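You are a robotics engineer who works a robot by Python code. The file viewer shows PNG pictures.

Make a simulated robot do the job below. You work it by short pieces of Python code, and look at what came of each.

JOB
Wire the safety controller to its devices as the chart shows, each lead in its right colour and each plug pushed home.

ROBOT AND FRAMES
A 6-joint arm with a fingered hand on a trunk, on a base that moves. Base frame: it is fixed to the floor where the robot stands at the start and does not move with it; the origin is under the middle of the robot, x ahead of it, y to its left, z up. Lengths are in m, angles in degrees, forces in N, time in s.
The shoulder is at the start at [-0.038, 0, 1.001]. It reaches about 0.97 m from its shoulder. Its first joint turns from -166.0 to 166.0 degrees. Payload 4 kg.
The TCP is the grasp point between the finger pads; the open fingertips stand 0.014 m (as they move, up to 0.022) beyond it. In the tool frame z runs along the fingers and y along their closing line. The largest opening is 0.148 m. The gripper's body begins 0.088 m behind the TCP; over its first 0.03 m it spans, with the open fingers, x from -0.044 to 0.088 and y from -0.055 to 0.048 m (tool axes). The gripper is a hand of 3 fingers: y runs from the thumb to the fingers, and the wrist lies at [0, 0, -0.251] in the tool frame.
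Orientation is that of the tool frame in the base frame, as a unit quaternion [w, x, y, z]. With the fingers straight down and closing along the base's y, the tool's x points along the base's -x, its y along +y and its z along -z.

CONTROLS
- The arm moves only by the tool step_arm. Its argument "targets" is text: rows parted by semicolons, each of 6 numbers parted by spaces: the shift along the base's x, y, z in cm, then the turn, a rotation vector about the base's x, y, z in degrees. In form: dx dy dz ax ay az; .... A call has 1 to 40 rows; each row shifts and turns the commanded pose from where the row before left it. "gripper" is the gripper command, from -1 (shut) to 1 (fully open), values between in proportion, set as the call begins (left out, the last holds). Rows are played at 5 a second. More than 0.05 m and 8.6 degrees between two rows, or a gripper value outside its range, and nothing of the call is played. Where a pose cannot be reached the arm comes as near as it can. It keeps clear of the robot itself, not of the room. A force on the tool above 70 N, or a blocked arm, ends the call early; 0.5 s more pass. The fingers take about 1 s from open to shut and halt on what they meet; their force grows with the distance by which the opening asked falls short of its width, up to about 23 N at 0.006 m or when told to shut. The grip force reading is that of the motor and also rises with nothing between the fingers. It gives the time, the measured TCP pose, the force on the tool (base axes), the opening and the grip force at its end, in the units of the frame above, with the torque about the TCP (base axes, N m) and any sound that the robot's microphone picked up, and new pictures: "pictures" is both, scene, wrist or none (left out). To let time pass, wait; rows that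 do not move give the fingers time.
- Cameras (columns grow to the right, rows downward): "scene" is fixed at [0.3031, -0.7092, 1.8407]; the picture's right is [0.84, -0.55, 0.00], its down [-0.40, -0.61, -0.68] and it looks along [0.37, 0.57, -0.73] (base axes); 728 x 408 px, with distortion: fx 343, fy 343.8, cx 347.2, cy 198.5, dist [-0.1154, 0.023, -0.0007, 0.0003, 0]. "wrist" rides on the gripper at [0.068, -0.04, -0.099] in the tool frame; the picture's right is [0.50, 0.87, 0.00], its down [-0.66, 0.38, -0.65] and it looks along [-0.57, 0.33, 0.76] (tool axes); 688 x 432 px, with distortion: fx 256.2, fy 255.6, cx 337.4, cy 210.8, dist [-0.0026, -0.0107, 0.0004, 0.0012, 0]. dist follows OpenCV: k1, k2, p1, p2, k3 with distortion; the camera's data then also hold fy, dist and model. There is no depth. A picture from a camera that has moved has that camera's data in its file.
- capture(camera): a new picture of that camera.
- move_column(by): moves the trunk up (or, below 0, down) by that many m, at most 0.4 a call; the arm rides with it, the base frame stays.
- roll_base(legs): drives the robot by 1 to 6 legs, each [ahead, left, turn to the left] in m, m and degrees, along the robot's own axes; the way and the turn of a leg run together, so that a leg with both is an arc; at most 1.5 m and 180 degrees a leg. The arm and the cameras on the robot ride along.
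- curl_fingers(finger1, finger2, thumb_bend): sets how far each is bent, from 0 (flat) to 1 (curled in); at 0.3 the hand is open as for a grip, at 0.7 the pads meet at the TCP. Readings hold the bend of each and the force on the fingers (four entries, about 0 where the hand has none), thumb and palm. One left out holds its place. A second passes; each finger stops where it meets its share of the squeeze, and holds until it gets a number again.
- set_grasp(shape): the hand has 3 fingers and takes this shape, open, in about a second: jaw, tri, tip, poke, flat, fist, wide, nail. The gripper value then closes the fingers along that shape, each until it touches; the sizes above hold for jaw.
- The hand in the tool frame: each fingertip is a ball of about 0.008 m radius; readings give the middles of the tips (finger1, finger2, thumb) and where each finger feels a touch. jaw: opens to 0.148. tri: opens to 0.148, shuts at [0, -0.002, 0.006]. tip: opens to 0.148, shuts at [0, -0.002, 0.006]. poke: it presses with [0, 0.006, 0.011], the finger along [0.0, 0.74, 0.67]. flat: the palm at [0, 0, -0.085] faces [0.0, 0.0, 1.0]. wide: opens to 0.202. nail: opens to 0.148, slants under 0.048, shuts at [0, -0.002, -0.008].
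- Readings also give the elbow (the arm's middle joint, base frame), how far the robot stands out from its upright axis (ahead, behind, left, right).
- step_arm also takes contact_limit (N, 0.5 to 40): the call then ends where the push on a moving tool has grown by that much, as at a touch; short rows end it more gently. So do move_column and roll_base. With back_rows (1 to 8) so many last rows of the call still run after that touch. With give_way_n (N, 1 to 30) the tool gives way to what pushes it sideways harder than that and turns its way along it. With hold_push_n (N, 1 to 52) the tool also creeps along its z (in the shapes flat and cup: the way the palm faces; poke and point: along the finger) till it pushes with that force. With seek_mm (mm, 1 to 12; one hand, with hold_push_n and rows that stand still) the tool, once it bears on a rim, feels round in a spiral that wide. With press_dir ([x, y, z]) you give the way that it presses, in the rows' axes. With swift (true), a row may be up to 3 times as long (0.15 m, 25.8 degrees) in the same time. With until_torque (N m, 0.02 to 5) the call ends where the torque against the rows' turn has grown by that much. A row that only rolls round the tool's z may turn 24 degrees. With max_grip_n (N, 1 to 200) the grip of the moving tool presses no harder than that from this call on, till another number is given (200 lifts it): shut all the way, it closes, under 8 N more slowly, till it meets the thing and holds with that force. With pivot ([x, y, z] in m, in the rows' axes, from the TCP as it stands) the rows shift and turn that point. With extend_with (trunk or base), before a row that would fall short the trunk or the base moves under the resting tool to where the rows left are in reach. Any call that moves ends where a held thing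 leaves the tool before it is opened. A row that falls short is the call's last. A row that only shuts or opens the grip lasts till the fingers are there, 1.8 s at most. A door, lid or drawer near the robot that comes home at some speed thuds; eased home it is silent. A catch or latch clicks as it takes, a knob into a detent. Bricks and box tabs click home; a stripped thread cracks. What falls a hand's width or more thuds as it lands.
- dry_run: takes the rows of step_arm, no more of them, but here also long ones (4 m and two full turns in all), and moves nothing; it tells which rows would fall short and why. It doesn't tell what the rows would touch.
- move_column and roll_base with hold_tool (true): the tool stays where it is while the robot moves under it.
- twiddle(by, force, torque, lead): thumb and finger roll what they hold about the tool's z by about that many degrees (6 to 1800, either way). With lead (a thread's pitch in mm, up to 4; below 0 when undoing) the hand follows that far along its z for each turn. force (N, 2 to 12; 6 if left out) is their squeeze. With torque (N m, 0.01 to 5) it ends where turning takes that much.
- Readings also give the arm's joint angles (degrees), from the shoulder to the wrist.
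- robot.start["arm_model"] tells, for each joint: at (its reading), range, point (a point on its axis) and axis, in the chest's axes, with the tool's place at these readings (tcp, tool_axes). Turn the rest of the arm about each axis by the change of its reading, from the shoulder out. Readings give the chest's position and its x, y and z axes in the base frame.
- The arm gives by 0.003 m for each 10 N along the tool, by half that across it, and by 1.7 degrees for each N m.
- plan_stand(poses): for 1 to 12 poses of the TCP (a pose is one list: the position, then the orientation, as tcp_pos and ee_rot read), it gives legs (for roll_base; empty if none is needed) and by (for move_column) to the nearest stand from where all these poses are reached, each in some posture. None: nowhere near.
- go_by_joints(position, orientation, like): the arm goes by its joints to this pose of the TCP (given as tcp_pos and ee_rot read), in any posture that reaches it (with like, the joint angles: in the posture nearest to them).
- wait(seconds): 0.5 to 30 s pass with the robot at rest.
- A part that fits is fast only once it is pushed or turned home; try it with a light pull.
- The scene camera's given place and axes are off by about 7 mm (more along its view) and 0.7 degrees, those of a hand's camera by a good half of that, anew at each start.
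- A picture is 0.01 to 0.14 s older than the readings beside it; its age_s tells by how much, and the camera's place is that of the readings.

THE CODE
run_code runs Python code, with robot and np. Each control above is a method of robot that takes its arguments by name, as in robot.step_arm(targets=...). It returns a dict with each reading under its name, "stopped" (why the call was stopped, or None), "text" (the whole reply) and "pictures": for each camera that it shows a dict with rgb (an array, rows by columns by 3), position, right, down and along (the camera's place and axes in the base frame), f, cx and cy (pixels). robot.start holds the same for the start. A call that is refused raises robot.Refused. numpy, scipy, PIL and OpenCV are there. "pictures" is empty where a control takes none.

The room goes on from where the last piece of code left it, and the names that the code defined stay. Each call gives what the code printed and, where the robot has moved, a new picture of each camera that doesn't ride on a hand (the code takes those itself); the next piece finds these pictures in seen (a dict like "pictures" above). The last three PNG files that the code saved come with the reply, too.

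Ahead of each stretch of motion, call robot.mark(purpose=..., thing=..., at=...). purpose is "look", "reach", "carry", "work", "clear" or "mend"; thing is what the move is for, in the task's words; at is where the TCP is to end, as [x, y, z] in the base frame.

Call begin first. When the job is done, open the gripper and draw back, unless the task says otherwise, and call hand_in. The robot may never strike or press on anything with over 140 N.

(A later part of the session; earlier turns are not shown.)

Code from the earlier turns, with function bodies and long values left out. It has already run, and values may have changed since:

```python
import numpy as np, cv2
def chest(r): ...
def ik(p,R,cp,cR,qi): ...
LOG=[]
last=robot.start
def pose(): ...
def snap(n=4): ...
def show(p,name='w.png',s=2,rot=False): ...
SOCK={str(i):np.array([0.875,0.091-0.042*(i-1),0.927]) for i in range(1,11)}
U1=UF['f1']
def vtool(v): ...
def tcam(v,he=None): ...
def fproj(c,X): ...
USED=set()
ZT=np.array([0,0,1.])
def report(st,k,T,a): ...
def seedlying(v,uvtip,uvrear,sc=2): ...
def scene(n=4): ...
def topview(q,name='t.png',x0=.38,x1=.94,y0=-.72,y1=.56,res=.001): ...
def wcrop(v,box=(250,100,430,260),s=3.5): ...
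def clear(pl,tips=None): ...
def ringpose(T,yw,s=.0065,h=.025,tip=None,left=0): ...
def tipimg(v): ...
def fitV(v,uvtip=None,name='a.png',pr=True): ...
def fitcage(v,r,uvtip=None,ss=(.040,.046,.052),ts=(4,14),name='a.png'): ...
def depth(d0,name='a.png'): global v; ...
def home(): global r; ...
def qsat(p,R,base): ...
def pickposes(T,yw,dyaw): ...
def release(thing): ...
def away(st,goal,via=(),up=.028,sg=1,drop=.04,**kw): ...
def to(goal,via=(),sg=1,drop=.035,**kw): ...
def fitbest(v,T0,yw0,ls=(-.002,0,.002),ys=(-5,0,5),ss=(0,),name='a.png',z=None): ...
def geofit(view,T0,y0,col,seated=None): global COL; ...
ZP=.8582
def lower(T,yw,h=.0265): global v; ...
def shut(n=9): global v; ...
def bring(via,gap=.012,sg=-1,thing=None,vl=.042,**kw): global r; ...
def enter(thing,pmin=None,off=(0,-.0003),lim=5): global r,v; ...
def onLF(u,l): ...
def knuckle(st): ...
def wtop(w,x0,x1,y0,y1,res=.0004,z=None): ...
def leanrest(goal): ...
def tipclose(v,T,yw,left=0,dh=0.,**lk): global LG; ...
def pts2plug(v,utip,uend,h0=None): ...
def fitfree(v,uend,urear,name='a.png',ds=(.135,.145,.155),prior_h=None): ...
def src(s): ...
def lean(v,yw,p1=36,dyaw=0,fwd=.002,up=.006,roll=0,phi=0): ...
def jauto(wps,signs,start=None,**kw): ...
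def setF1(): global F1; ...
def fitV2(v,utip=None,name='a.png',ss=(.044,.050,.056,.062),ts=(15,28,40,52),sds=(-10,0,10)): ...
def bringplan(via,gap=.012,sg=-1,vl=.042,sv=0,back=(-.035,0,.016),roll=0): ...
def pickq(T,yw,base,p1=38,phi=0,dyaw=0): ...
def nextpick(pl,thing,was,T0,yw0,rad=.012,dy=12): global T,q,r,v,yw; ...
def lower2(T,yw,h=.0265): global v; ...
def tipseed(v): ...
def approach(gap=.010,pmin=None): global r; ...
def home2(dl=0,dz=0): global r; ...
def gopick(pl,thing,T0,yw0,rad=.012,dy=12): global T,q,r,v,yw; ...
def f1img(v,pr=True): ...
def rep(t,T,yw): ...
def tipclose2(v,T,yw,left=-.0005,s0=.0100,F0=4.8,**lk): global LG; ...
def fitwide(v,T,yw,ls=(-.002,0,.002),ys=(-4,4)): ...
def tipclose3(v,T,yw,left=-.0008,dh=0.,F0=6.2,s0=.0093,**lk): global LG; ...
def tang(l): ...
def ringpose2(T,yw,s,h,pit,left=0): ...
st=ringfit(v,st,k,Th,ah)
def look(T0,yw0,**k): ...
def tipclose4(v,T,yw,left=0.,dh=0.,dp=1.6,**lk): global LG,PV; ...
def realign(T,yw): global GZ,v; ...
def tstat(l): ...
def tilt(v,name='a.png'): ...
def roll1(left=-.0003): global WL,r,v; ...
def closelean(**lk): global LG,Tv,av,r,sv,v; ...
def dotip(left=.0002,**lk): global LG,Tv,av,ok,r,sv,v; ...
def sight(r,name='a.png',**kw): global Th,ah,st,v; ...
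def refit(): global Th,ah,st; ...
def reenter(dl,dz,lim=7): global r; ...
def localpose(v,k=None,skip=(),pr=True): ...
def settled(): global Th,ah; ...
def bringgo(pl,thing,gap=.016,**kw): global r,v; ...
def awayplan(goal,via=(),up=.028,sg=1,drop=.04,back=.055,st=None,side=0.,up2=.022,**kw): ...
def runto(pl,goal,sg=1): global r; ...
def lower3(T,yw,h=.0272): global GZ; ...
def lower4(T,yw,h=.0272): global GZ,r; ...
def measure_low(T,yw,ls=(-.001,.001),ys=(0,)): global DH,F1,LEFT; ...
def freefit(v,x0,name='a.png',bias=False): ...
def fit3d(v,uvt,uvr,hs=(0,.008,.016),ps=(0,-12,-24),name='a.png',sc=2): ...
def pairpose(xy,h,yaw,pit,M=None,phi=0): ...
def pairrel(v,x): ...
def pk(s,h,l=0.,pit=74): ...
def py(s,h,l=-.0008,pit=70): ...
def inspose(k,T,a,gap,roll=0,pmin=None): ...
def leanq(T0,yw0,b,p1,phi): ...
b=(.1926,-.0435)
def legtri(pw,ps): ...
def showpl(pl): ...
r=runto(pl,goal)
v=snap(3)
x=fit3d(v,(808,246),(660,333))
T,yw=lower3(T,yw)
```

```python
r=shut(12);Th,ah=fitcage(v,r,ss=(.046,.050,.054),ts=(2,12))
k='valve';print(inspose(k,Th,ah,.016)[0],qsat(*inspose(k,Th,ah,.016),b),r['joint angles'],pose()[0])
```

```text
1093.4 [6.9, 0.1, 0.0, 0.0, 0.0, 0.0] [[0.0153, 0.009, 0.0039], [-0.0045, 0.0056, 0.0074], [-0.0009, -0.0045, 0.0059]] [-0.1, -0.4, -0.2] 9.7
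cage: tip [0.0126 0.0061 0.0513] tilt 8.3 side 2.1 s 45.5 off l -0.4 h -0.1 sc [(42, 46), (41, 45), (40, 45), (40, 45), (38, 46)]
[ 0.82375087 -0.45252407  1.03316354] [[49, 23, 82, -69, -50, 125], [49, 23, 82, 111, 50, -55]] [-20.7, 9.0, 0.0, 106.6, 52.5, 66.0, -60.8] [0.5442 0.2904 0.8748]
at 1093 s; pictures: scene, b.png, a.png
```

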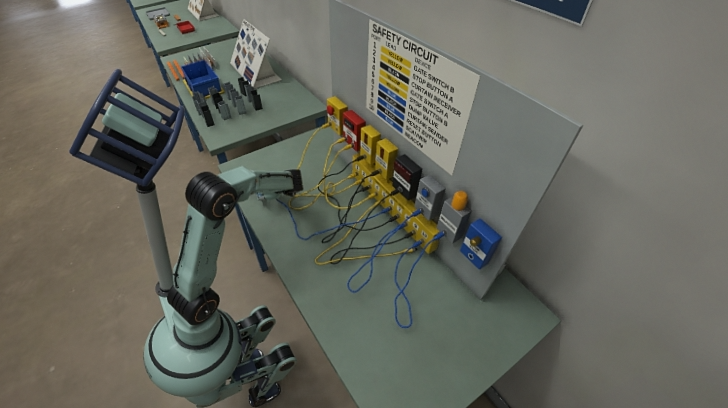

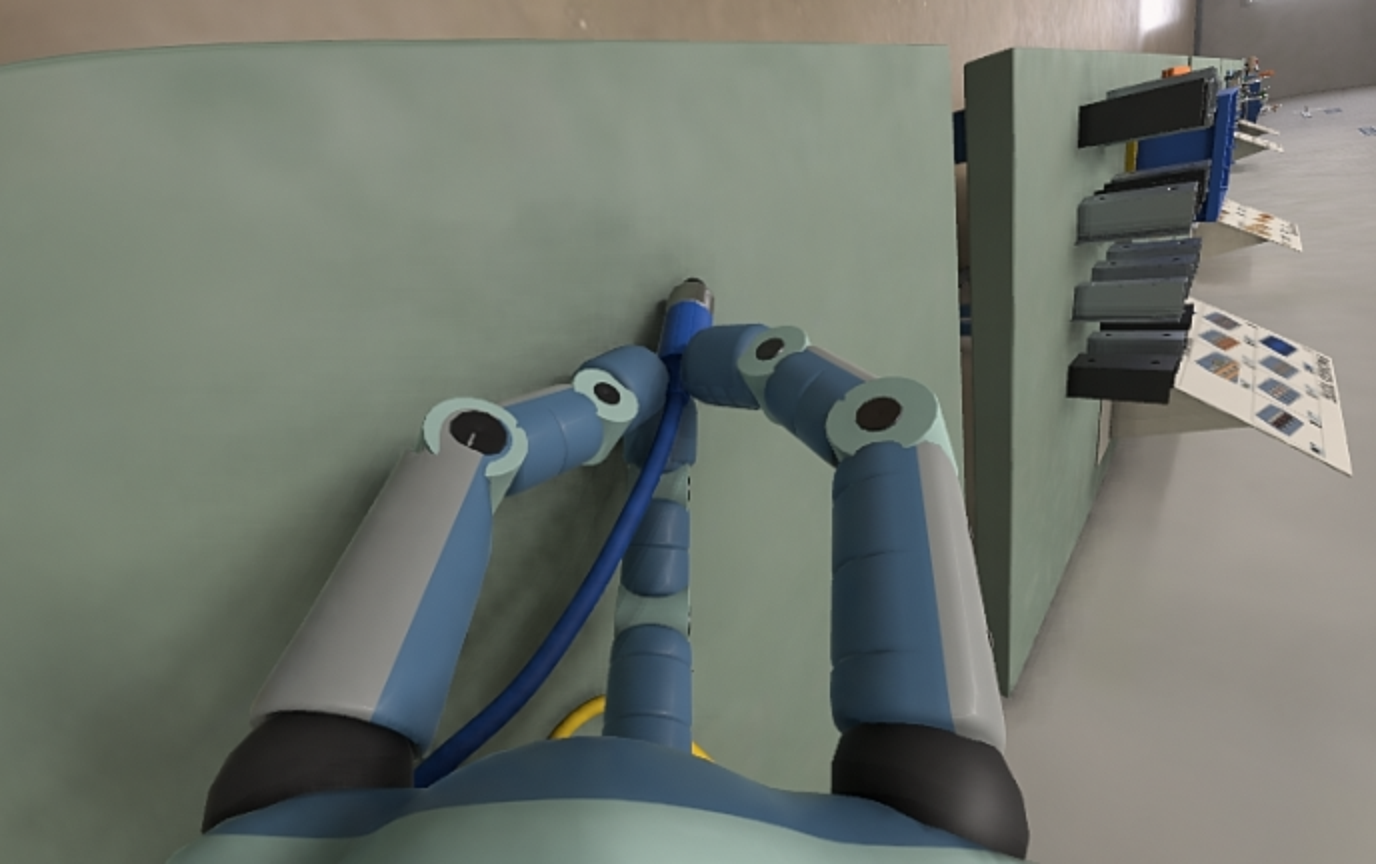

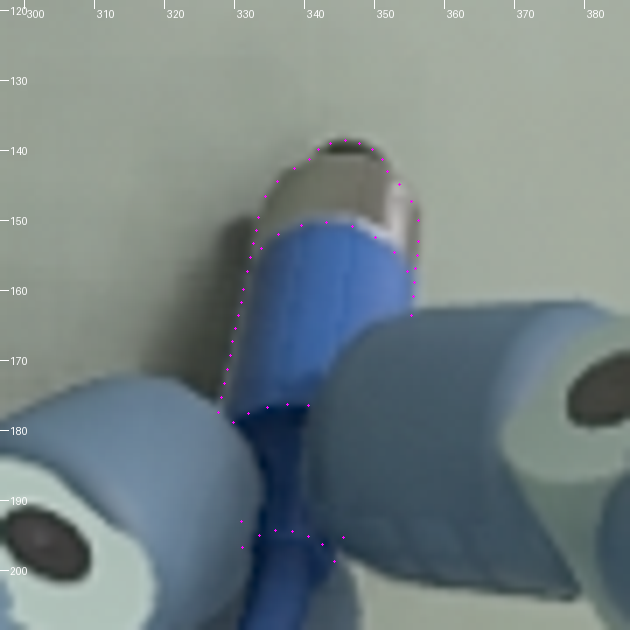

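```python
p,R=vtool(v)
via=[list(p+[0.002,-.004,.05]),[.61,.25,1.02],[.70,.08,1.095],[.755,-.13,1.10],[.765,-.33,1.09]]
pl=bringplan(via,gap=.016,vl=.045,sg=1,back=(-.022,.012,.028))
if pl: showpl(pl)
```

```text
rows 23 q end [ 49.  23.  82. 111.  50. -55.] J4 [54, 57, 59, 62, 65, 68, 70, 73, 76, 79, 81, 84, 87, 89, 92, 95, 98, 100, 103, 106, 108, 111, 111] J5 [65, 65, 64, 63, 63, 62, 62, 61, 60, 60, 59, 58, 58, 57, 56, 56, 55, 55, 54, 53, 53, 52, 50] J6 range -61.0 -55.0 pitch [37, 36, 33, 31, 29, 28, 26, 24, 23, 21, 20, 19, 18, 17, 16, 15, 13, 12, 11, 10, 9, 8, 8]
max x [0.658, 0.647, 0.643, 0.661, 0.677, 0.691, 0.703, 0.716, 0.726, 0.733, 0.742, 0.753, 0.764, 0.773, 0.777, 0.779, 0.781, 0.783, 0.787, 0.793, 0.803, 0.823, 0.841] 
lowest mm [28, 67, 100, 129, 151, 166, 180, 194, 205, 210, 211, 211, 212, 212, 211, 209, 206, 204, 198, 188, 174, 154, 149]
[0.543 0.288 0.895] yaw 109 pitch 38 wrist [0.61 0.1  1.05] cam [0.5  0.21 0.98] tip [0.526 0.333 0.875] [-20   6 108  54  65 -61]
[0.556 0.279 0.934] yaw 102 pitch 36 wrist [0.6  0.08 1.08] cam [0.5  0.2  1.02] tip [0.543 0.327 0.915] [-19   1 108  57  65 -61]
[0.577 0.268 0.971] yaw 95 pitch 34 wrist [0.59 0.06 1.11] cam [0.51 0.19 1.05] tip [0.569 0.318 0.953] [-16  -2 108  59  64 -61]
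[0.6   0.252 1.003] yaw 88 pitch 32 wrist [0.59 0.04 1.13] cam [0.52 0.18 1.07] tip [0.597 0.303 0.987] [-13  -5 106  62  63 -60]
[0.621 0.227 1.028] yaw 81 pitch 30 wrist [0.59 0.01 1.15] cam [0.53 0.16 1.09] tip [0.624 0.278 1.014] [ -9  -7 106  65  63 -60]
[0.64  0.193 1.045] yaw 73 pitch 28 wrist [ 0.58 -0.02  1.16] cam [0.54 0.14 1.1 ] tip [0.65  0.243 1.033] [ -4  -9 107  68  62 -60]
[0.66  0.156 1.061] yaw 66 pitch 26 wrist [ 0.57 -0.05  1.17] cam [0.55 0.11 1.12] tip [0.675 0.206 1.05 ] [  1 -11 107  70  62 -60]
[0.679 0.12  1.077] yaw 59 pitch 25 wrist [ 0.56 -0.08  1.18] cam [0.57 0.09 1.13] tip [0.7   0.168 1.067] [  6 -12 107  73  61 -59]
[0.696 0.082 1.09 ] yaw 53 pitch 23 wrist [ 0.56 -0.1   1.19] cam [0.58 0.06 1.14] tip [0.723 0.127 1.081] [ 11 -12 107  76  60 -59]
[0.71  0.042 1.096] yaw 47 pitch 22 wrist [ 0.55 -0.13  1.19] cam [0.59 0.03 1.14] tip [0.742 0.084 1.088] [ 16 -12 107  79  60 -59]
[ 7.210e-01 -1.000e-03  1.097e+00] yaw 41 pitch 21 wrist [ 0.54 -0.15  1.19] cam [0.6  0.   1.14] tip [0.757 0.038 1.091] [ 21 -12 107  81  59 -59]
[ 0.732 -0.043  1.098] yaw 35 pitch 20 wrist [ 0.54 -0.18  1.18] cam [ 0.62 -0.03  1.15] tip [ 0.772 -0.009  1.093] [ 26 -11 107  84  58 -58]
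[ 0.743 -0.086  1.099] yaw 30 pitch 19 wrist [ 0.54 -0.2   1.18] cam [ 0.63 -0.06  1.15] tip [ 0.787 -0.055  1.095] [ 30  -9 106  87  58 -58]
[ 0.752 -0.129  1.099] yaw 25 pitch 17 wrist [ 0.53 -0.23  1.17] cam [ 0.64 -0.1   1.15] tip [ 0.798 -0.102  1.096] [ 34  -7 105  89  57 -58]
[ 0.757 -0.172  1.098] yaw 20 pitch 16 wrist [ 0.53 -0.25  1.17] cam [ 0.65 -0.13  1.15] tip [ 0.805 -0.15   1.096] [ 37  -5 104  92  56 -58]
[ 0.759 -0.216  1.096] yaw 15 pitch 15 wrist [ 0.53 -0.28  1.16] cam [ 0.65 -0.17  1.14] tip [ 0.809 -0.198  1.095] [ 41  -3 103  95  56 -57]
[ 0.762 -0.26   1.093] yaw 11 pitch 14 wrist [ 0.52 -0.31  1.15] cam [ 0.66 -0.2   1.14] tip [ 0.813 -0.247  1.094] [ 44  -1 102  98  55 -57]
[ 0.764 -0.304  1.091] yaw 7 pitch 13 wrist [ 0.52 -0.33  1.15] cam [ 0.67 -0.24  1.14] tip [ 0.816 -0.294  1.093] [ 47   2 100 100  55 -57]
[ 0.768 -0.347  1.084] yaw 3 pitch 11 wrist [ 0.52 -0.36  1.13] cam [ 0.67 -0.28  1.13] tip [ 0.821 -0.341  1.088] [ 49   6  97 103  54 -57]
[ 0.775 -0.389  1.074] yaw 0 pitch 10 wrist [ 0.53 -0.39  1.12] cam [ 0.68 -0.32  1.12] tip [ 0.828 -0.387  1.079] [ 50  11  94 106  53 -56]
[ 0.785 -0.426  1.059] yaw -2 pitch 9 wrist [ 0.54 -0.42  1.1 ] cam [ 0.7  -0.35  1.11] tip [ 0.838 -0.426  1.065] [ 51  16  90 108  53 -56]
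[ 0.805 -0.45   1.039] yaw -3 pitch 8 wrist [ 0.56 -0.44  1.07] cam [ 0.72 -0.38  1.09] tip [ 0.858 -0.451  1.046] [ 50  21  85 111  52 -56]
[ 0.824 -0.453  1.033] yaw -3 pitch 8 wrist [ 0.58 -0.44  1.07] cam [ 0.74 -0.38  1.09] tip [ 0.877 -0.454  1.04 ] [ 49  23  82 111  50 -55]
at 1093 s; pictures: scene
```

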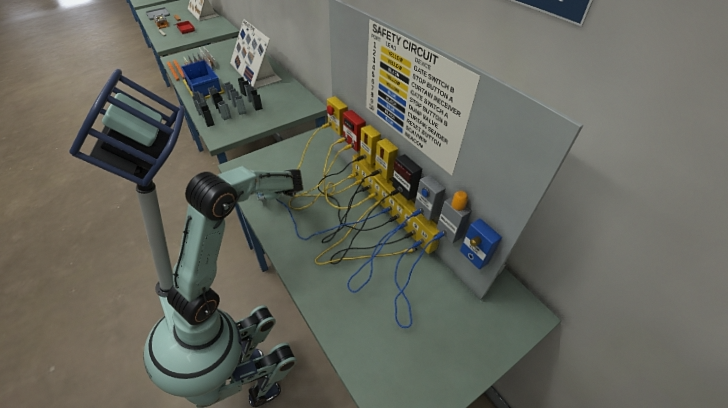

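```python
e=bringgo(pl,'blue lead to the dump valve');print(e)
```

```text
moved | t 1098.7 None err mm 2.0 deg 0.2 q [48.9, 23.6, 0.0, 81.1, 110.8, 50.0, -54.3] F [0.0, 0.1, -0.4] ff [6.8, 0.1, 0.0, 0.1, 0.0, 0.0] []
tip tool [0.0103 0.0063 0.0547] uv [344.4 144.4] tilt 5.3 side 1.6 s 0.0493 pinch-axis l 0.7 h -1.2 sc 39.0 52 bias [0.35]
holes ['valve'] shift [-0.4 -1.   0. ] [ 0.   -0.   -0.01] maxres 1.0
ring shift mm [ 0.04  0.14 -0.16] pts [42, 37] score 226
nose rel. hole: in -10.2 left -0.8 up -1.3 mm; axis left -0.3 up -2.8 deg
[-0.01021248 -0.00081296 -0.00128342]
at 1099 s; pictures: scene, b.png, a.png
```

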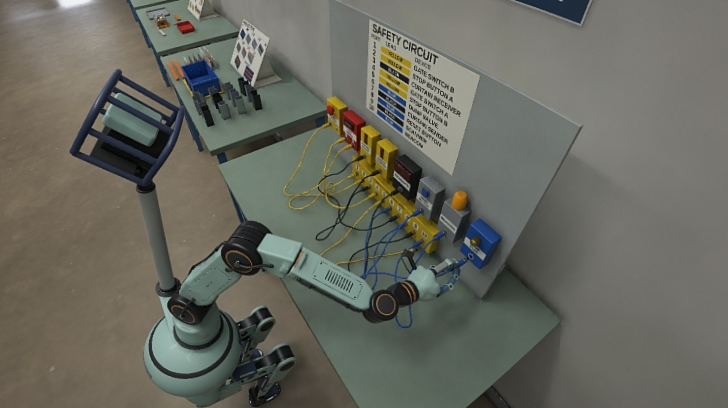

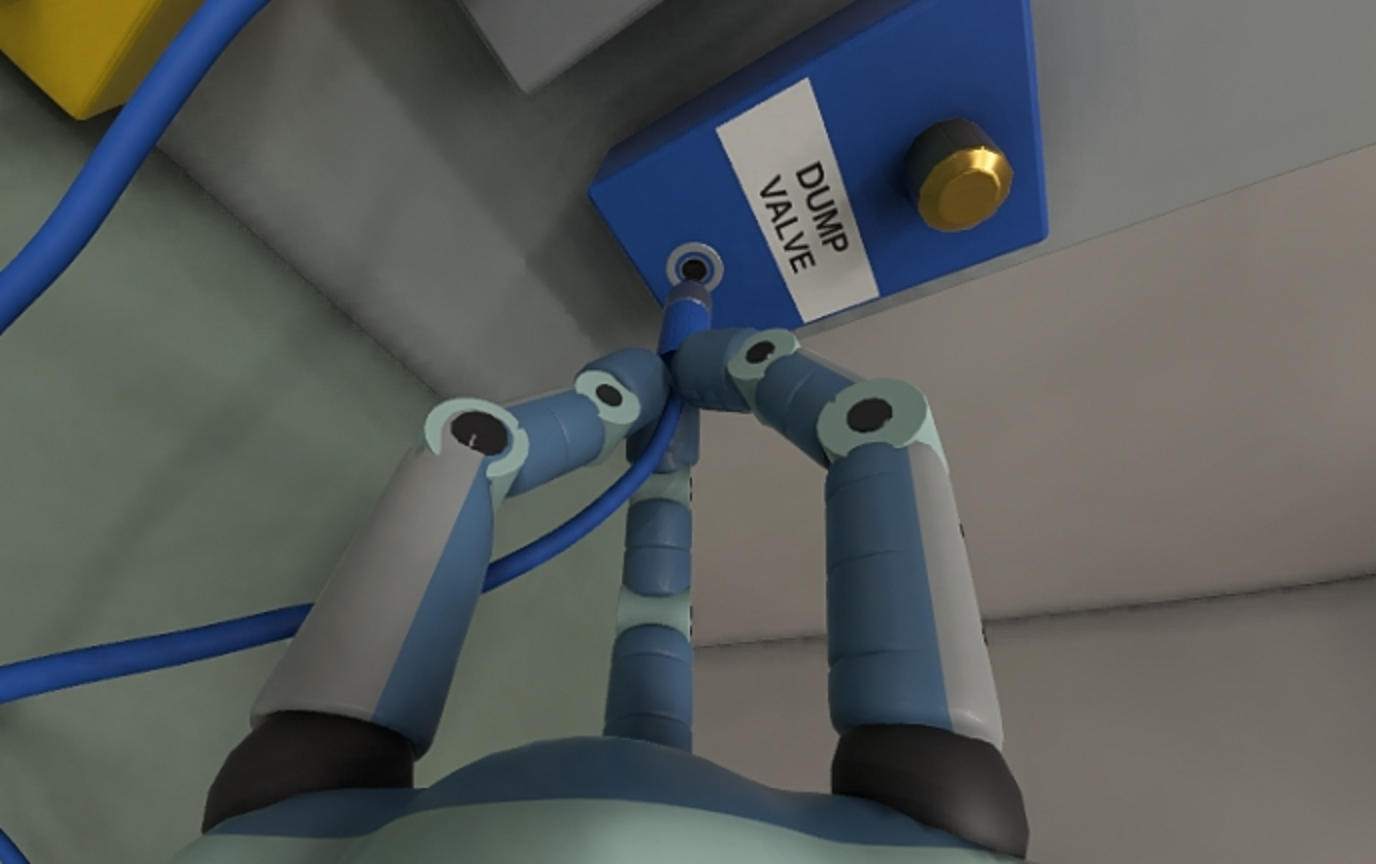

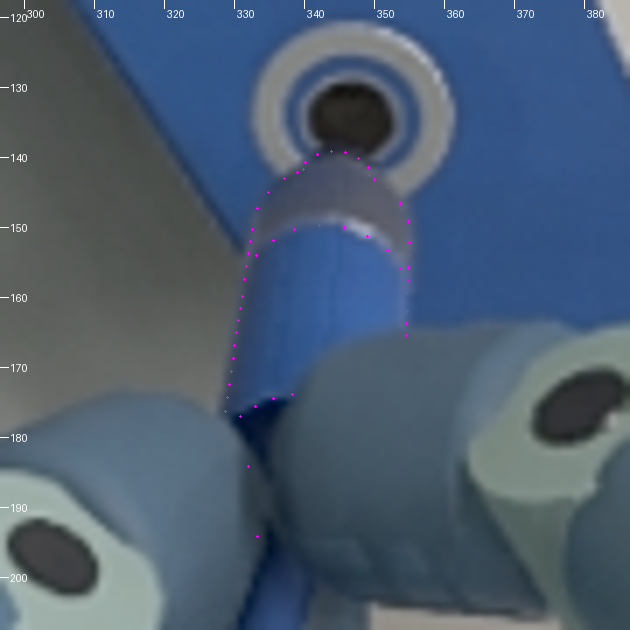

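```python
T2,a2=fitcage(v,r,ss=(.044,.047,.050,.053),ts=(2,9));report(st,k,T2,a2);print(r['fingertips'],r['grip_force'],Th,ah,a2)
```

```text
cage: tip [0.0103 0.0063 0.0547] tilt 5.3 side 1.6 s 49.3 off l 0.7 h -1.2 sc [(39, 49), (39, 49), (39, 49), (39, 49), (39, 49)]
nose rel. hole: in -10.2 left -0.8 up -1.3 mm; axis left -0.3 up -2.8 deg
[[0.0129, 0.0065, 0.003], [-0.0037, 0.0063, 0.0066], [-0.0008, -0.0031, 0.0061]] 14.6 [0.01033453 0.00633998 0.05470874] [0.0939518  0.02261647 0.99531982] [0.09411954 0.02255236 0.99530543]
at 1099 s; pictures: a.png
```

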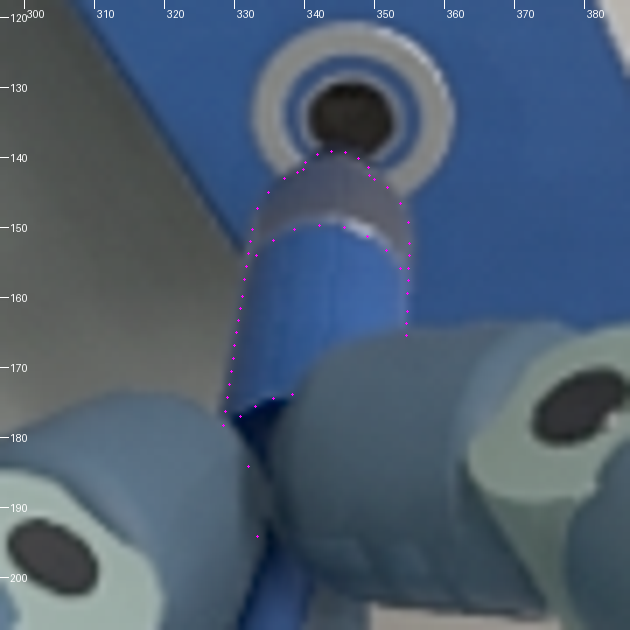

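```python
x_=enter('blue lead into the dump valve',None,off=(0,0),lim=6);print(x_)
```

```text
push 1 | t 1100.7 stop True F [-4.2, -0.2, -0.6] ff [10.0, 0.1, 0.0, 0.0, 0.1, 0.0] []
no holes
nose rel. hole: in -0.4 left -0.5 up 1.1 mm; axis left 0.1 up -0.0 deg
in socket: depth 2.8 left -0.0 up 0.7 mm, axis left -5.6 up -4.3, sc 37.6 n 47
   f1 s 54.8 left -3.1 up 3.6  to face 51.6
   f2 s 50.9 left -10.9 up -10.8  to face 49.6
   th s 52.1 left -1.4 up -13.0  to face 50.0
[ 2.81411495e-03 -1.83587952e-05  7.07844582e-04 -9.73337851e-02
 -7.45602022e-02]
at 1101 s; pictures: scene, a.png
```

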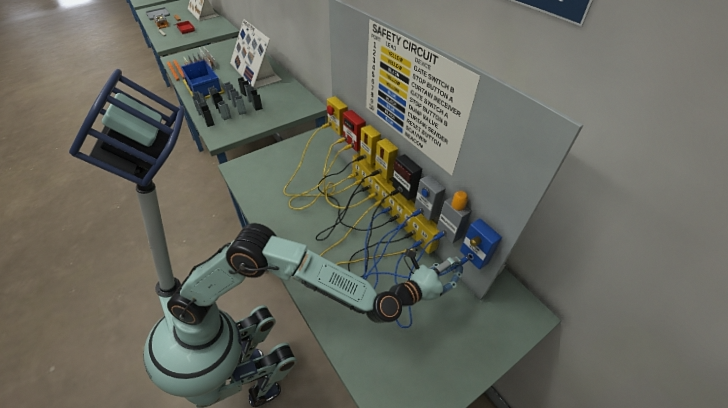

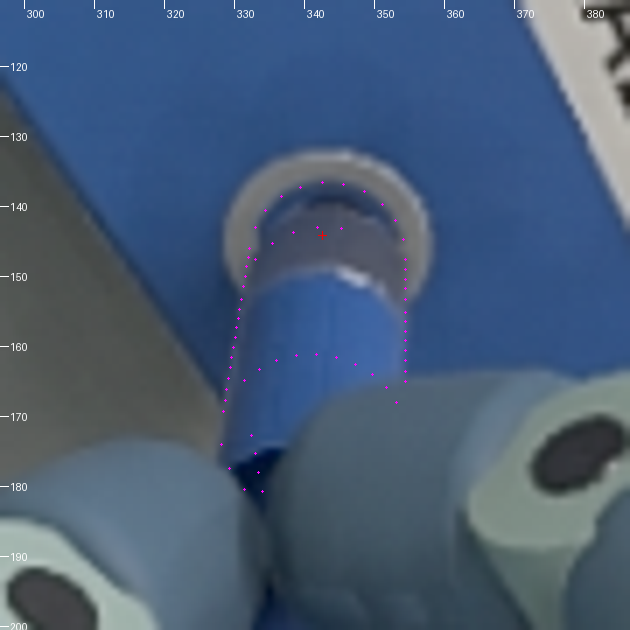

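```python
e=refit();print(e)
```

```text
tip tool [0.0124 0.0045 0.0542] uv [343.7 140.9] tilt 6.6 side 4.8 s 0.0490 pinch-axis l 0.8 h -1.0 sc 30.2 43 bias [0.28]
no holes
nose rel. hole: in -0.7 left 2.2 up 2.0 mm; axis left 3.3 up 1.3 deg
ring shift mm [-1.25 -0.09 -0.18] pts [0, 30] score 94
nose rel. hole: in -0.7 left 3.4 up 2.1 mm; axis left 3.3 up 1.3 deg
[-0.00068738  0.00341112  0.00212832]
at 1101 s; pictures: a.png, b.png
```

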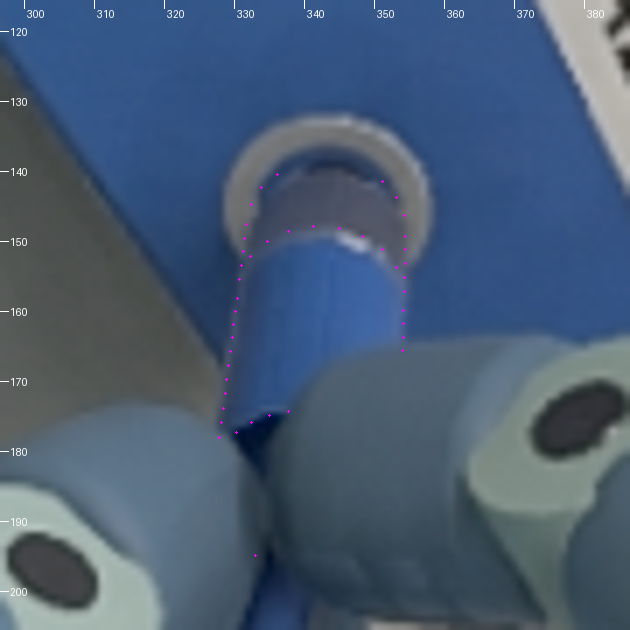

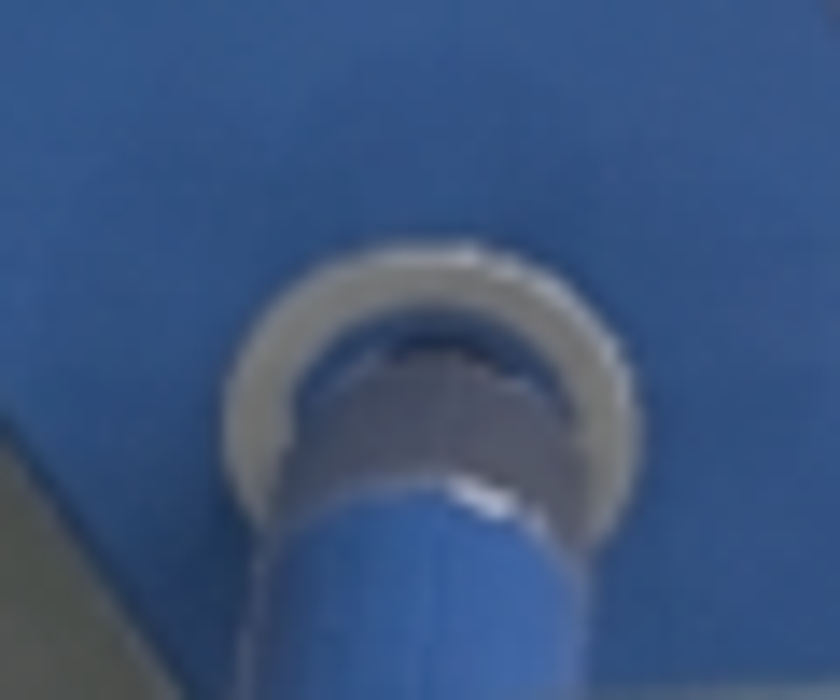

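```python
Th,ah=T2.copy(),a2.copy()
x_=reenter(.0004,-.0009);print(x_)
u=fproj(tcam(v),Th)[0].astype(int);wcrop(v,(u[0]-30,u[1]-25,u[0]+30,u[1]+25),14).save('b.png');print(r['tcp_pos'],LOG[-2].get('tcp_pos'))
```

```text
push 1b | t 1102.5 stop True F [-2.0, 0.4, -0.1] ff [7.8, 0.1, 0.1, 0.0, 0.0, 0.0] []
no holes
nose rel. hole: in 5.9 left -1.2 up 0.3 mm; axis left 0.1 up -0.1 deg
in socket: depth 5.1 left -0.4 up 0.8 mm, axis left 0.4 up 0.1, sc 32.5 n 43
   f1 s 50.4 left 2.0 up 6.8  to face 45.3
   f2 s 48.5 left -6.2 up -8.0  to face 43.3
   th s 48.9 left 3.5 up -10.1  to face 43.8
[ 0.00512235 -0.00041932  0.00079325  0.0073623   0.00257155]
[0.8413, -0.4523, 1.0323] [0.8389, -0.4518, 1.0335]
at 1103 s; pictures: scene, a.png, b.png
```

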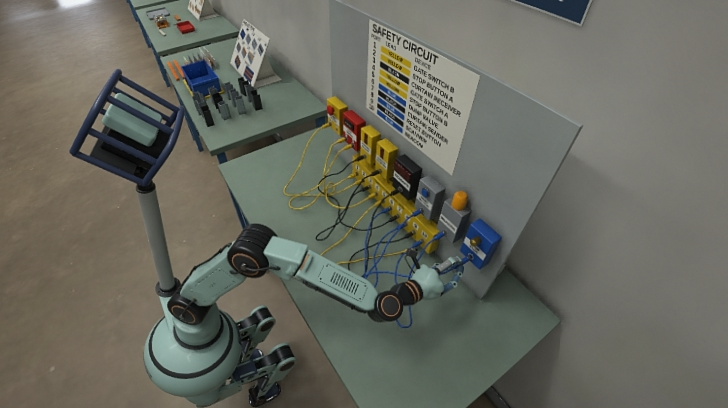

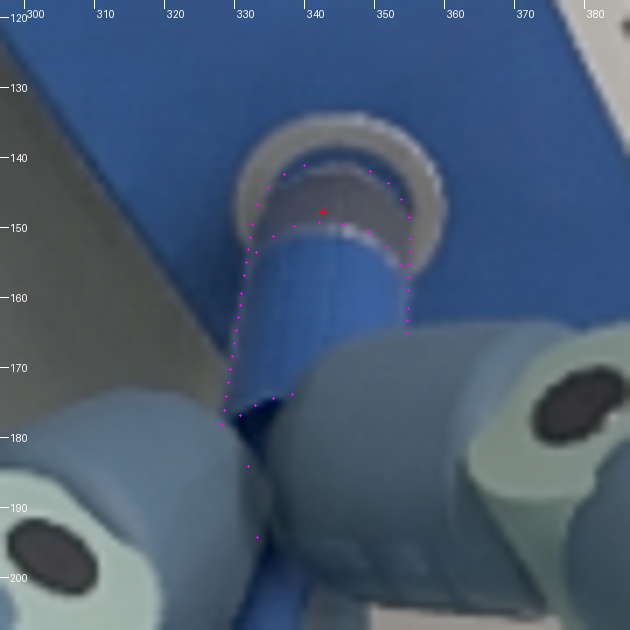

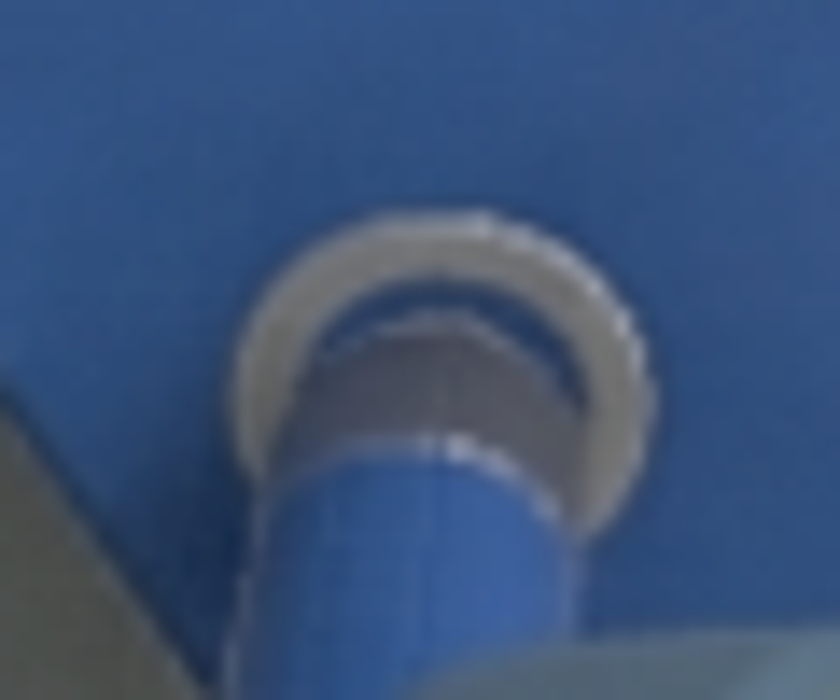

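```python
ok=home2(0,0);print(ok,r['tcp_pos'])
u=fproj(tcam(v),Th)[0].astype(int);wcrop(v,(u[0]-30,u[1]-25,u[0]+30,u[1]+25),14).save('b.png')
q=scene(3);topview(q,'t.png');
```

```text
push 2 | t 1104.0 stop True F [-4.2, -0.8, 0.0] ff [8.6, 0.0, 0.1, 0.1, 0.0, 0.0] ['heard: snap']
pull -4.7 mm [3.0, -1.3, 0.2] [6.5, 0.0, 0.0, 0.0, 0.0, 0.1]
no holes
nose rel. hole: in 9.9 left -0.6 up 0.6 mm; axis left 0.1 up -0.1 deg
in socket: depth 6.4 left -0.3 up 0.3 mm, axis left -2.7 up -3.7, sc 29.5 n 44
   f1 s 47.9 left -0.4 up 5.4  to face 41.1
   f2 s 44.0 left -7.8 up -10.7  to face 38.6
   th s 45.5 left 1.7 up -11.9  to face 39.7
CHECK
False [0.8466, -0.451, 1.0332]
at 1105 s; pictures: scene, a.png, b.png, t.png
```

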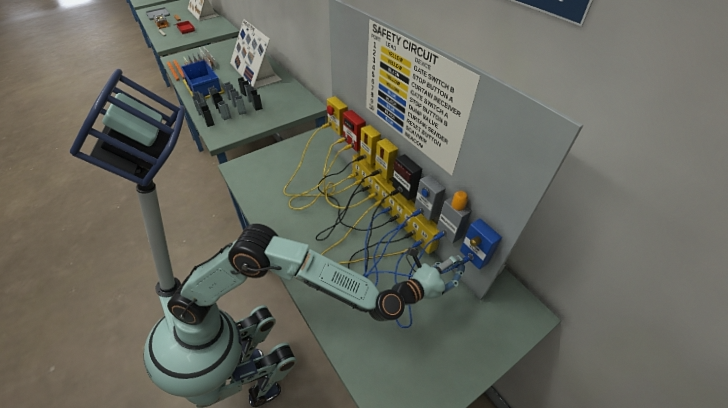

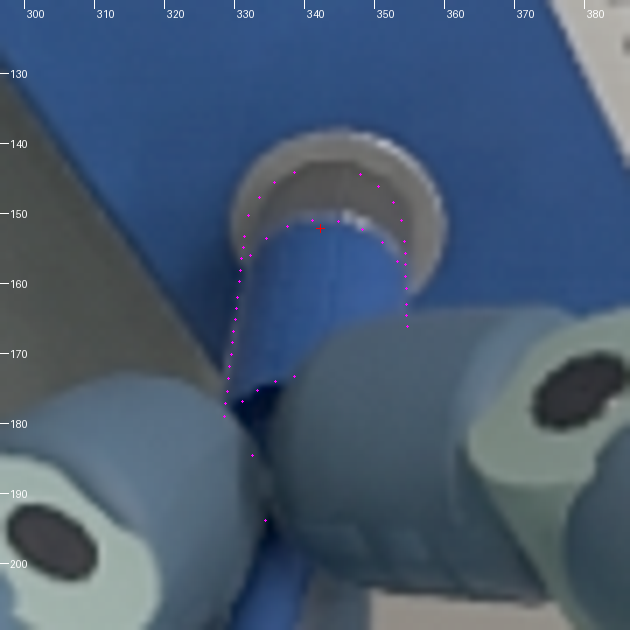

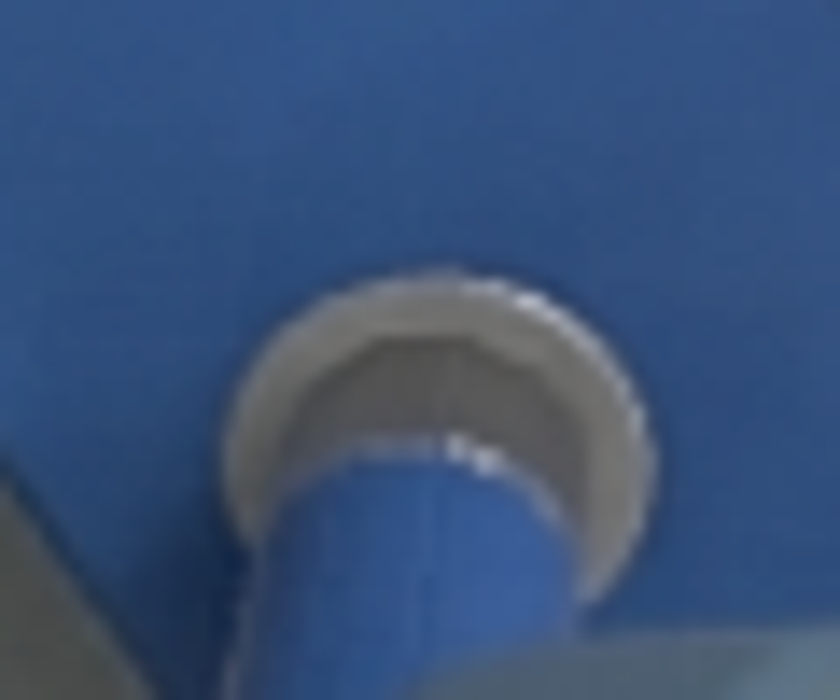

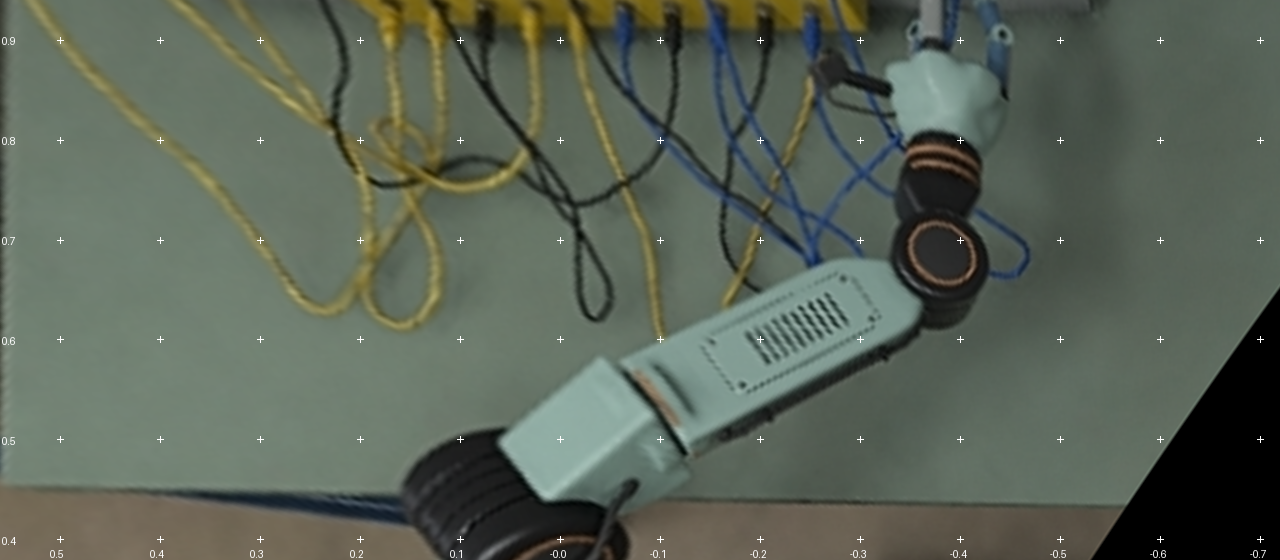

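```python
USED.add('valve');print(sorted(USED))
print([(j['range']) for j in robot.start['arm_model']['joints']] if 'joints' in robot.start['arm_model'] else robot.start['arm_model'])
print(SOCK['5'],SOCK['stopB'],SOCK['stopA'],SOCK['gateA'],SOCK['gateB'],SOCK['sender'],SOCK['receiver'])
def leanq2(T0,yw0,b,p1,phi):
    g=ringpose(T0,yw0,.0036,.017);W=lean(g,yw0,p1,phi=phi,up=.007,fwd=0.)[0]
    cp,cR=chest(last);d=np.r_[np.array(b)-np.array(last['robot x, y, heading'][:2]),0];c=[x for x in qsat(*g,b) if x[4]>0]
    if not c: return 'none'
    q_=np.array(c[0],float);q0=q_.copy();m=0
    for w in W:
        q_,e=ik(w[0],w[1],cp+d,cR,q_);m=max(m,e)
    return '%s -> %s err %.3f'%(q0.round().astype(int).tolist(),q_.round().astype(int).tolist(),m)
for bb in (b,(.10,-.0435),(.10,.10)):
  print(bb)
  for T_,y_ in(((.64,-.13),-47),((.60,-.12),-60),((.57,-.10),-70),((.55,-.05),-75),((.54,0.0),-80)):
    for phi in(0,-15): print('  ',T_,y_,phi,leanq2(np.r_[T_,ZP],y_,bb,40,phi))
```

```text
['1', '10', '2', '3', '4', '5', '6', '7', '8', '9', 'beacon', 'gateA', 'gateB', 'receiver', 'reset', 'scanner', 'sender', 'stopA', 'valve']
{'at': [46.6, -8.38, 0.0, 81.36, 8.31, 99.09, -134.71], 'range': [[-164.0, 164.0], [-84.0, 118.0], [0.0, 0.0], [2.0, 147.0], [-164.0, 164.0], [-115.0, 115.0], [-172.0, 172.0]], 'point': [[0.03, 0.0, -0.1675], [0.03, 0.0, 0.0], [0.0188, 0.0119, 0.1111], [0.0183, 0.0123, 0.3759], [0.0834, -0.0564, 0.4447], [0.2378, -0.2197, 0.5135], [0.2515, -0.2197, 0.4448]], 'axis': [[0.0, 0.0, -1.0], [0.7265, 0.6871, 0.0], [0.0, 0.0, 0.0], [0.7265, 0.6871, 0.0], [0.657, -0.6947, 0.2928], [0.6899, 0.7106, 0.1381], [0.1964, -0.0001, -0.9805]], 'slides': [False, False, False, False, False, False, False], 'tcp': [0.287, -0.2197, 0.2677], 'tool_axes': [[-0.9805, 0.0, -0.1964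], [0.0, 1.0, -0.0001], [0.1964, -0.0001, -0.9805]]}
[ 0.89915339 -0.05862573  0.91584377] [0.90436529 0.2695418  1.03971268] [0.90503934 0.31684884 1.03969887] [0.90356997 0.19791245 1.03976952] [0.90268626 0.15036887 1.03974537] [0.90068667 0.06858296 1.03982565] [ 0.8992526  -0.02609196  1.03981965]
(0.1926, -0.0435)
   (0.64, -0.13) -47 0 [5, -5, 110, -4, 56, 104] -> [-18, -13, 133, -70, 49, 172] err 0.077
   (0.64, -0.13) -47 -15 [5, -5, 110, -4, 56, 104] -> [-23, -6, 129, -70, 62, 168] err 0.000
   (0.6, -0.12) -60 0 [2, -9, 115, -7, 57, 122] -> [-23, -11, 128, -57, 61, 172] err 0.170
   (0.6, -0.12) -60 -15 [2, -9, 115, -7, 57, 122] -> [-27, -3, 124, -60, 73, 172] err 0.033
   (0.57, -0.1) -70 0 [-3, -12, 118, -9, 58, 137] -> [-26, -8, 123, -48, 70, 172] err 0.269
   (0.57, -0.1) -70 -15 [-3, -12, 118, -9, 58, 137] -> [-29, 0, 119, -50, 81, 172] err 0.114
   (0.55, -0.05) -75 0 [-13, -13, 119, -12, 60, 154] -> [-33, -4, 117, -41, 78, 172] err 0.378
   (0.55, -0.05) -75 -15 [-13, -13, 119, -12, 60, 154] -> [-35, 4, 113, -42, 88, 172] err 0.206
   (0.54, 0.0) -80 0 [-23, -11, 118, -14, 62, 169] -> [-37, 3, 109, -35, 85, 172] err 0.477
   (0.54, 0.0) -80 -15 [-23, -11, 118, -14, 62, 169] -> [-39, 10, 104, -36, 95, 172] err 0.290
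(0.1, -0.0435)
   (0.64, -0.13) -47 0 [4, 8, 92, -4, 62, 105] -> [-14, 0, 119, -72, 47, 172] err 0.024
   (0.64, -0.13) -47 -15 [4, 8, 92, -4, 62, 105] -> [-18, 5, 113, -69, 59, 161] err 0.000
   (0.6, -0.12) -60 0 [1, 4, 97, -6, 61, 122] -> [-19, 2, 114, -61, 61, 172] err 0.099
   (0.6, -0.12) -60 -15 [1, 4, 97, -6, 61, 122] -> [-22, 8, 109, -61, 72, 167] err 0.000
   (0.57, -0.1) -70 0 [-2, 1, 101, -8, 62, 136] -> [-23, 5, 108, -52, 71, 172] err 0.181
   (0.57, -0.1) -70 -15 [-2, 1, 101, -8, 62, 136] -> [-25, 11, 104, -55, 81, 172] err 0.005
   (0.55, -0.05) -75 0 [-10, 0, 103, -11, 63, 150] -> [-29, 8, 102, -46, 79, 172] err 0.268
   (0.55, -0.05) -75 -15 [-10, 0, 103, -11, 63, 150] -> [-30, 15, 98, -48, 89, 172] err 0.078
   (0.54, 0.0) -80 0 [-18, 2, 101, -12, 65, 162] -> [-33, 14, 93, -41, 88, 172] err 0.347
   (0.54, 0.0) -80 -15 [-18, 2, 101, -12, 65, 162] -> [-34, 20, 88, -43, 97, 172] err 0.142
(0.1, 0.1)
   (0.64, -0.13) -47 0 [22, 13, 85, 2, 63, 85] -> [9, -2, 121, -80, 28, 168] err 0.000
   (0.64, -0.13) -47 -15 [22, 13, 85, 2, 63, 85] -> [4, 2, 116, -75, 41, 154] err 0.000
   (0.6, -0.12) -60 0 [21, 8, 92, 0, 61, 100] -> [2, -2, 120, -71, 43, 172] err 0.011
   (0.6, -0.12) -60 -15 [21, 8, 92, 0, 61, 100] -> [-2, 3, 114, -67, 55, 159] err 0.000
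   (0.57, -0.1) -70 0 [18, 5, 98, -1, 61, 113] -> [-3, -1, 117, -62, 54, 172] err 0.063
   (0.57, -0.1) -70 -15 [18, 5, 98, -1, 61, 113] -> [-6, 5, 112, -61, 66, 164] err 0.000
   (0.55, -0.05) -75 0 [11, 1, 103, -4, 60, 126] -> [-11, 0, 114, -54, 64, 172] err 0.136
   (0.55, -0.05) -75 -15 [11, 1, 103, -4, 60, 126] -> [-14, 7, 110, -56, 75, 170] err 0.000
   (0.54, 0.0) -80 0 [4, -1, 104, -7, 61, 140] -> [-17, 4, 108, -48, 73, 172] err 0.215
   (0.54, 0.0) -80 -15 [4, -1, 104, -7, 61, 140] -> [-19, 10, 104, -50, 83, 172] err 0.036
at 1105 s; pictures: none, as the robot has not moved
```

```python
for bb in ((.13,.16),(.13,.22),(.16,.22)):
  print(bb)
  for T_,y_ in(((.64,-.13),-47),((.60,-.12),-60),((.57,-.10),-70),((.55,-.05),-75),((.54,0.0),-82)):
    for phi in(0,-10): print('  ',T_,y_,phi,leanq2(np.r_[T_,ZP],y_,bb,40,phi))
  print('  stopB',qsat(*inspose('stopB',Th,ah,.016),bb),'hook end',qsat(*pairpose((.49,.12),.009,-60,80),bb))
for l in LOG:
    if 'robot x, y, heading' in l:
        h_=tuple(np.round(l['robot x, y, heading'],2))
        if h_!=globals().get('h_prev'): print(l['time'],h_,l.get('stopped'))
        h_prev=h_
```

```text
(0.13, 0.16)
   (0.64, -0.13) -47 0 [30, 13, 86, 5, 62, 76] -> [20, -3, 124, -86, 18, 169] err 0.000
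   (0.64, -0.13) -47 -10 [30, 13, 86, 5, 62, 76] -> [16, -1, 121, -80, 28, 157] err 0.000
   (0.6, -0.12) -60 0 [29, 8, 94, 4, 60, 90] -> [12, -4, 125, -76, 34, 172] err 0.000
   (0.6, -0.12) -60 -10 [29, 8, 94, 4, 60, 90] -> [9, -2, 121, -72, 42, 162] err 0.000
   (0.57, -0.1) -70 0 [27, 4, 99, 2, 59, 103] -> [6, -4, 123, -66, 46, 172] err 0.035
   (0.57, -0.1) -70 -10 [27, 4, 99, 2, 59, 103] -> [4, -1, 120, -66, 54, 167] err 0.000
   (0.55, -0.05) -75 0 [21, -1, 105, -1, 58, 115] -> [-2, -5, 122, -58, 56, 172] err 0.098
   (0.55, -0.05) -75 -10 [21, -1, 105, -1, 58, 115] -> [-5, -1, 119, -61, 64, 172] err 0.004
   (0.54, 0.0) -82 0 [14, -3, 108, -4, 59, 131] -> [-9, -2, 116, -50, 67, 172] err 0.183
   (0.54, 0.0) -82 -10 [14, -3, 108, -4, 59, 131] -> [-11, 3, 113, -52, 74, 172] err 0.076
  stopB [[-16, 9, 101, -145, 34, -152], [-16, 9, 101, 35, -34, 28]] hook end [[2, -13, 120, -10, 54, 124]]
(0.13, 0.22)
   (0.64, -0.13) -47 0 [36, 18, 79, 7, 65, 70] -> [29, 0, 120, -88, 10, 166] err 0.000
   (0.64, -0.13) -47 -10 [36, 18, 79, 7, 65, 70] -> [25, 2, 118, -81, 20, 153] err 0.000
   (0.6, -0.12) -60 0 [36, 13, 87, 6, 62, 83] -> [22, -2, 122, -78, 25, 168] err 0.000
   (0.6, -0.12) -60 -10 [36, 13, 87, 6, 62, 83] -> [19, 1, 119, -73, 35, 157] err 0.000
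   (0.57, -0.1) -70 0 [34, 9, 94, 4, 61, 95] -> [16, -3, 122, -71, 38, 172] err 0.000
   (0.57, -0.1) -70 -10 [34, 9, 94, 4, 61, 95] -> [13, 1, 118, -67, 47, 162] err 0.000
   (0.55, -0.05) -75 0 [29, 3, 101, 2, 59, 106] -> [7, -4, 123, -63, 49, 172] err 0.048
   (0.55, -0.05) -75 -10 [29, 3, 101, 2, 59, 106] -> [5, -1, 120, -63, 57, 168] err 0.000
   (0.54, 0.0) -82 0 [22, -1, 105, -1, 59, 121] -> [-1, -2, 118, -54, 60, 172] err 0.120
   (0.54, 0.0) -82 -10 [22, -1, 105, -1, 59, 121] -> [-3, 2, 115, -56, 68, 172] err 0.019
  stopB [[-8, 7, 104, -159, 31, -140], [-8, 7, 104, 21, -31, 40]] hook end [[13, -12, 119, -5, 52, 110]]
(0.16, 0.22)
   (0.64, -0.13) -47 0 [38, 15, 85, 8, 62, 67] -> [31, -3, 124, -96, 8, 172] err 0.007
   (0.64, -0.13) -47 -10 [38, 15, 85, 8, 62, 67] -> [27, -2, 123, -86, 18, 158] err 0.000
   (0.6, -0.12) -60 0 [38, 10, 93, 7, 60, 81] -> [24, -5, 127, -81, 23, 170] err 0.000
   (0.6, -0.12) -60 -10 [38, 10, 93, 7, 60, 81] -> [20, -3, 124, -76, 33, 159] err 0.000
   (0.57, -0.1) -70 0 [37, 5, 99, 5, 59, 92] -> [17, -6, 127, -72, 36, 172] err 0.010
   (0.57, -0.1) -70 -10 [37, 5, 99, 5, 59, 92] -> [14, -3, 124, -69, 45, 164] err 0.000
   (0.55, -0.05) -75 0 [31, -1, 106, 3, 57, 103] -> [8, -8, 127, -64, 47, 172] err 0.058
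   (0.55, -0.05) -75 -10 [31, -1, 106, 3, 57, 103] -> [5, -4, 125, -64, 56, 169] err 0.000
   (0.54, 0.0) -82 0 [24, -4, 110, 0, 58, 119] -> [0, -7, 123, -54, 59, 172] err 0.133
   (0.54, 0.0) -82 -10 [24, -4, 110, 0, 58, 119] -> [-3, -2, 120, -56, 67, 172] err 0.038
  stopB [[-9, 3, 110, -159, 34, -139], [-9, 3, 110, 21, -34, 41]] hook end [[15, -16, 124, -5, 52, 109]]
2.6 (np.float64(0.14), np.float64(-0.22), np.float64(-0.1)) None
432.1 (np.float64(0.19), np.float64(0.36), np.float64(-0.1)) None
446.5 (np.float64(0.19), np.float64(0.15), np.float64(0.0)) None
449.4 (np.float64(0.2), np.float64(0.15), np.float64(-0.0)) None
938.1 (np.float64(0.19), np.float64(-0.04), np.float64(0.0)) None
1077.2 (np.float64(0.19), np.float64(-0.04), np.float64(0.1)) stopped in row 4: the force on the tool changed by as much as was asked; the commanded pose now lies on the row's line, as far along as the tool got
1078.0 (np.float64(0.19), np.float64(-0.04), np.float64(0.0)) None
1100.7 (np.float64(0.19), np.float64(-0.04), np.float64(0.1)) stopped in row 7: the force on the tool changed by as much as was asked; the commanded pose now lies on the row's line, as far along as the tool got
at 1105 s; pictures: none, as the robot has not moved
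```

```python
v=snap(2);show(v,'b.png')
```

```text
at 1105 s; pictures: b.png
```

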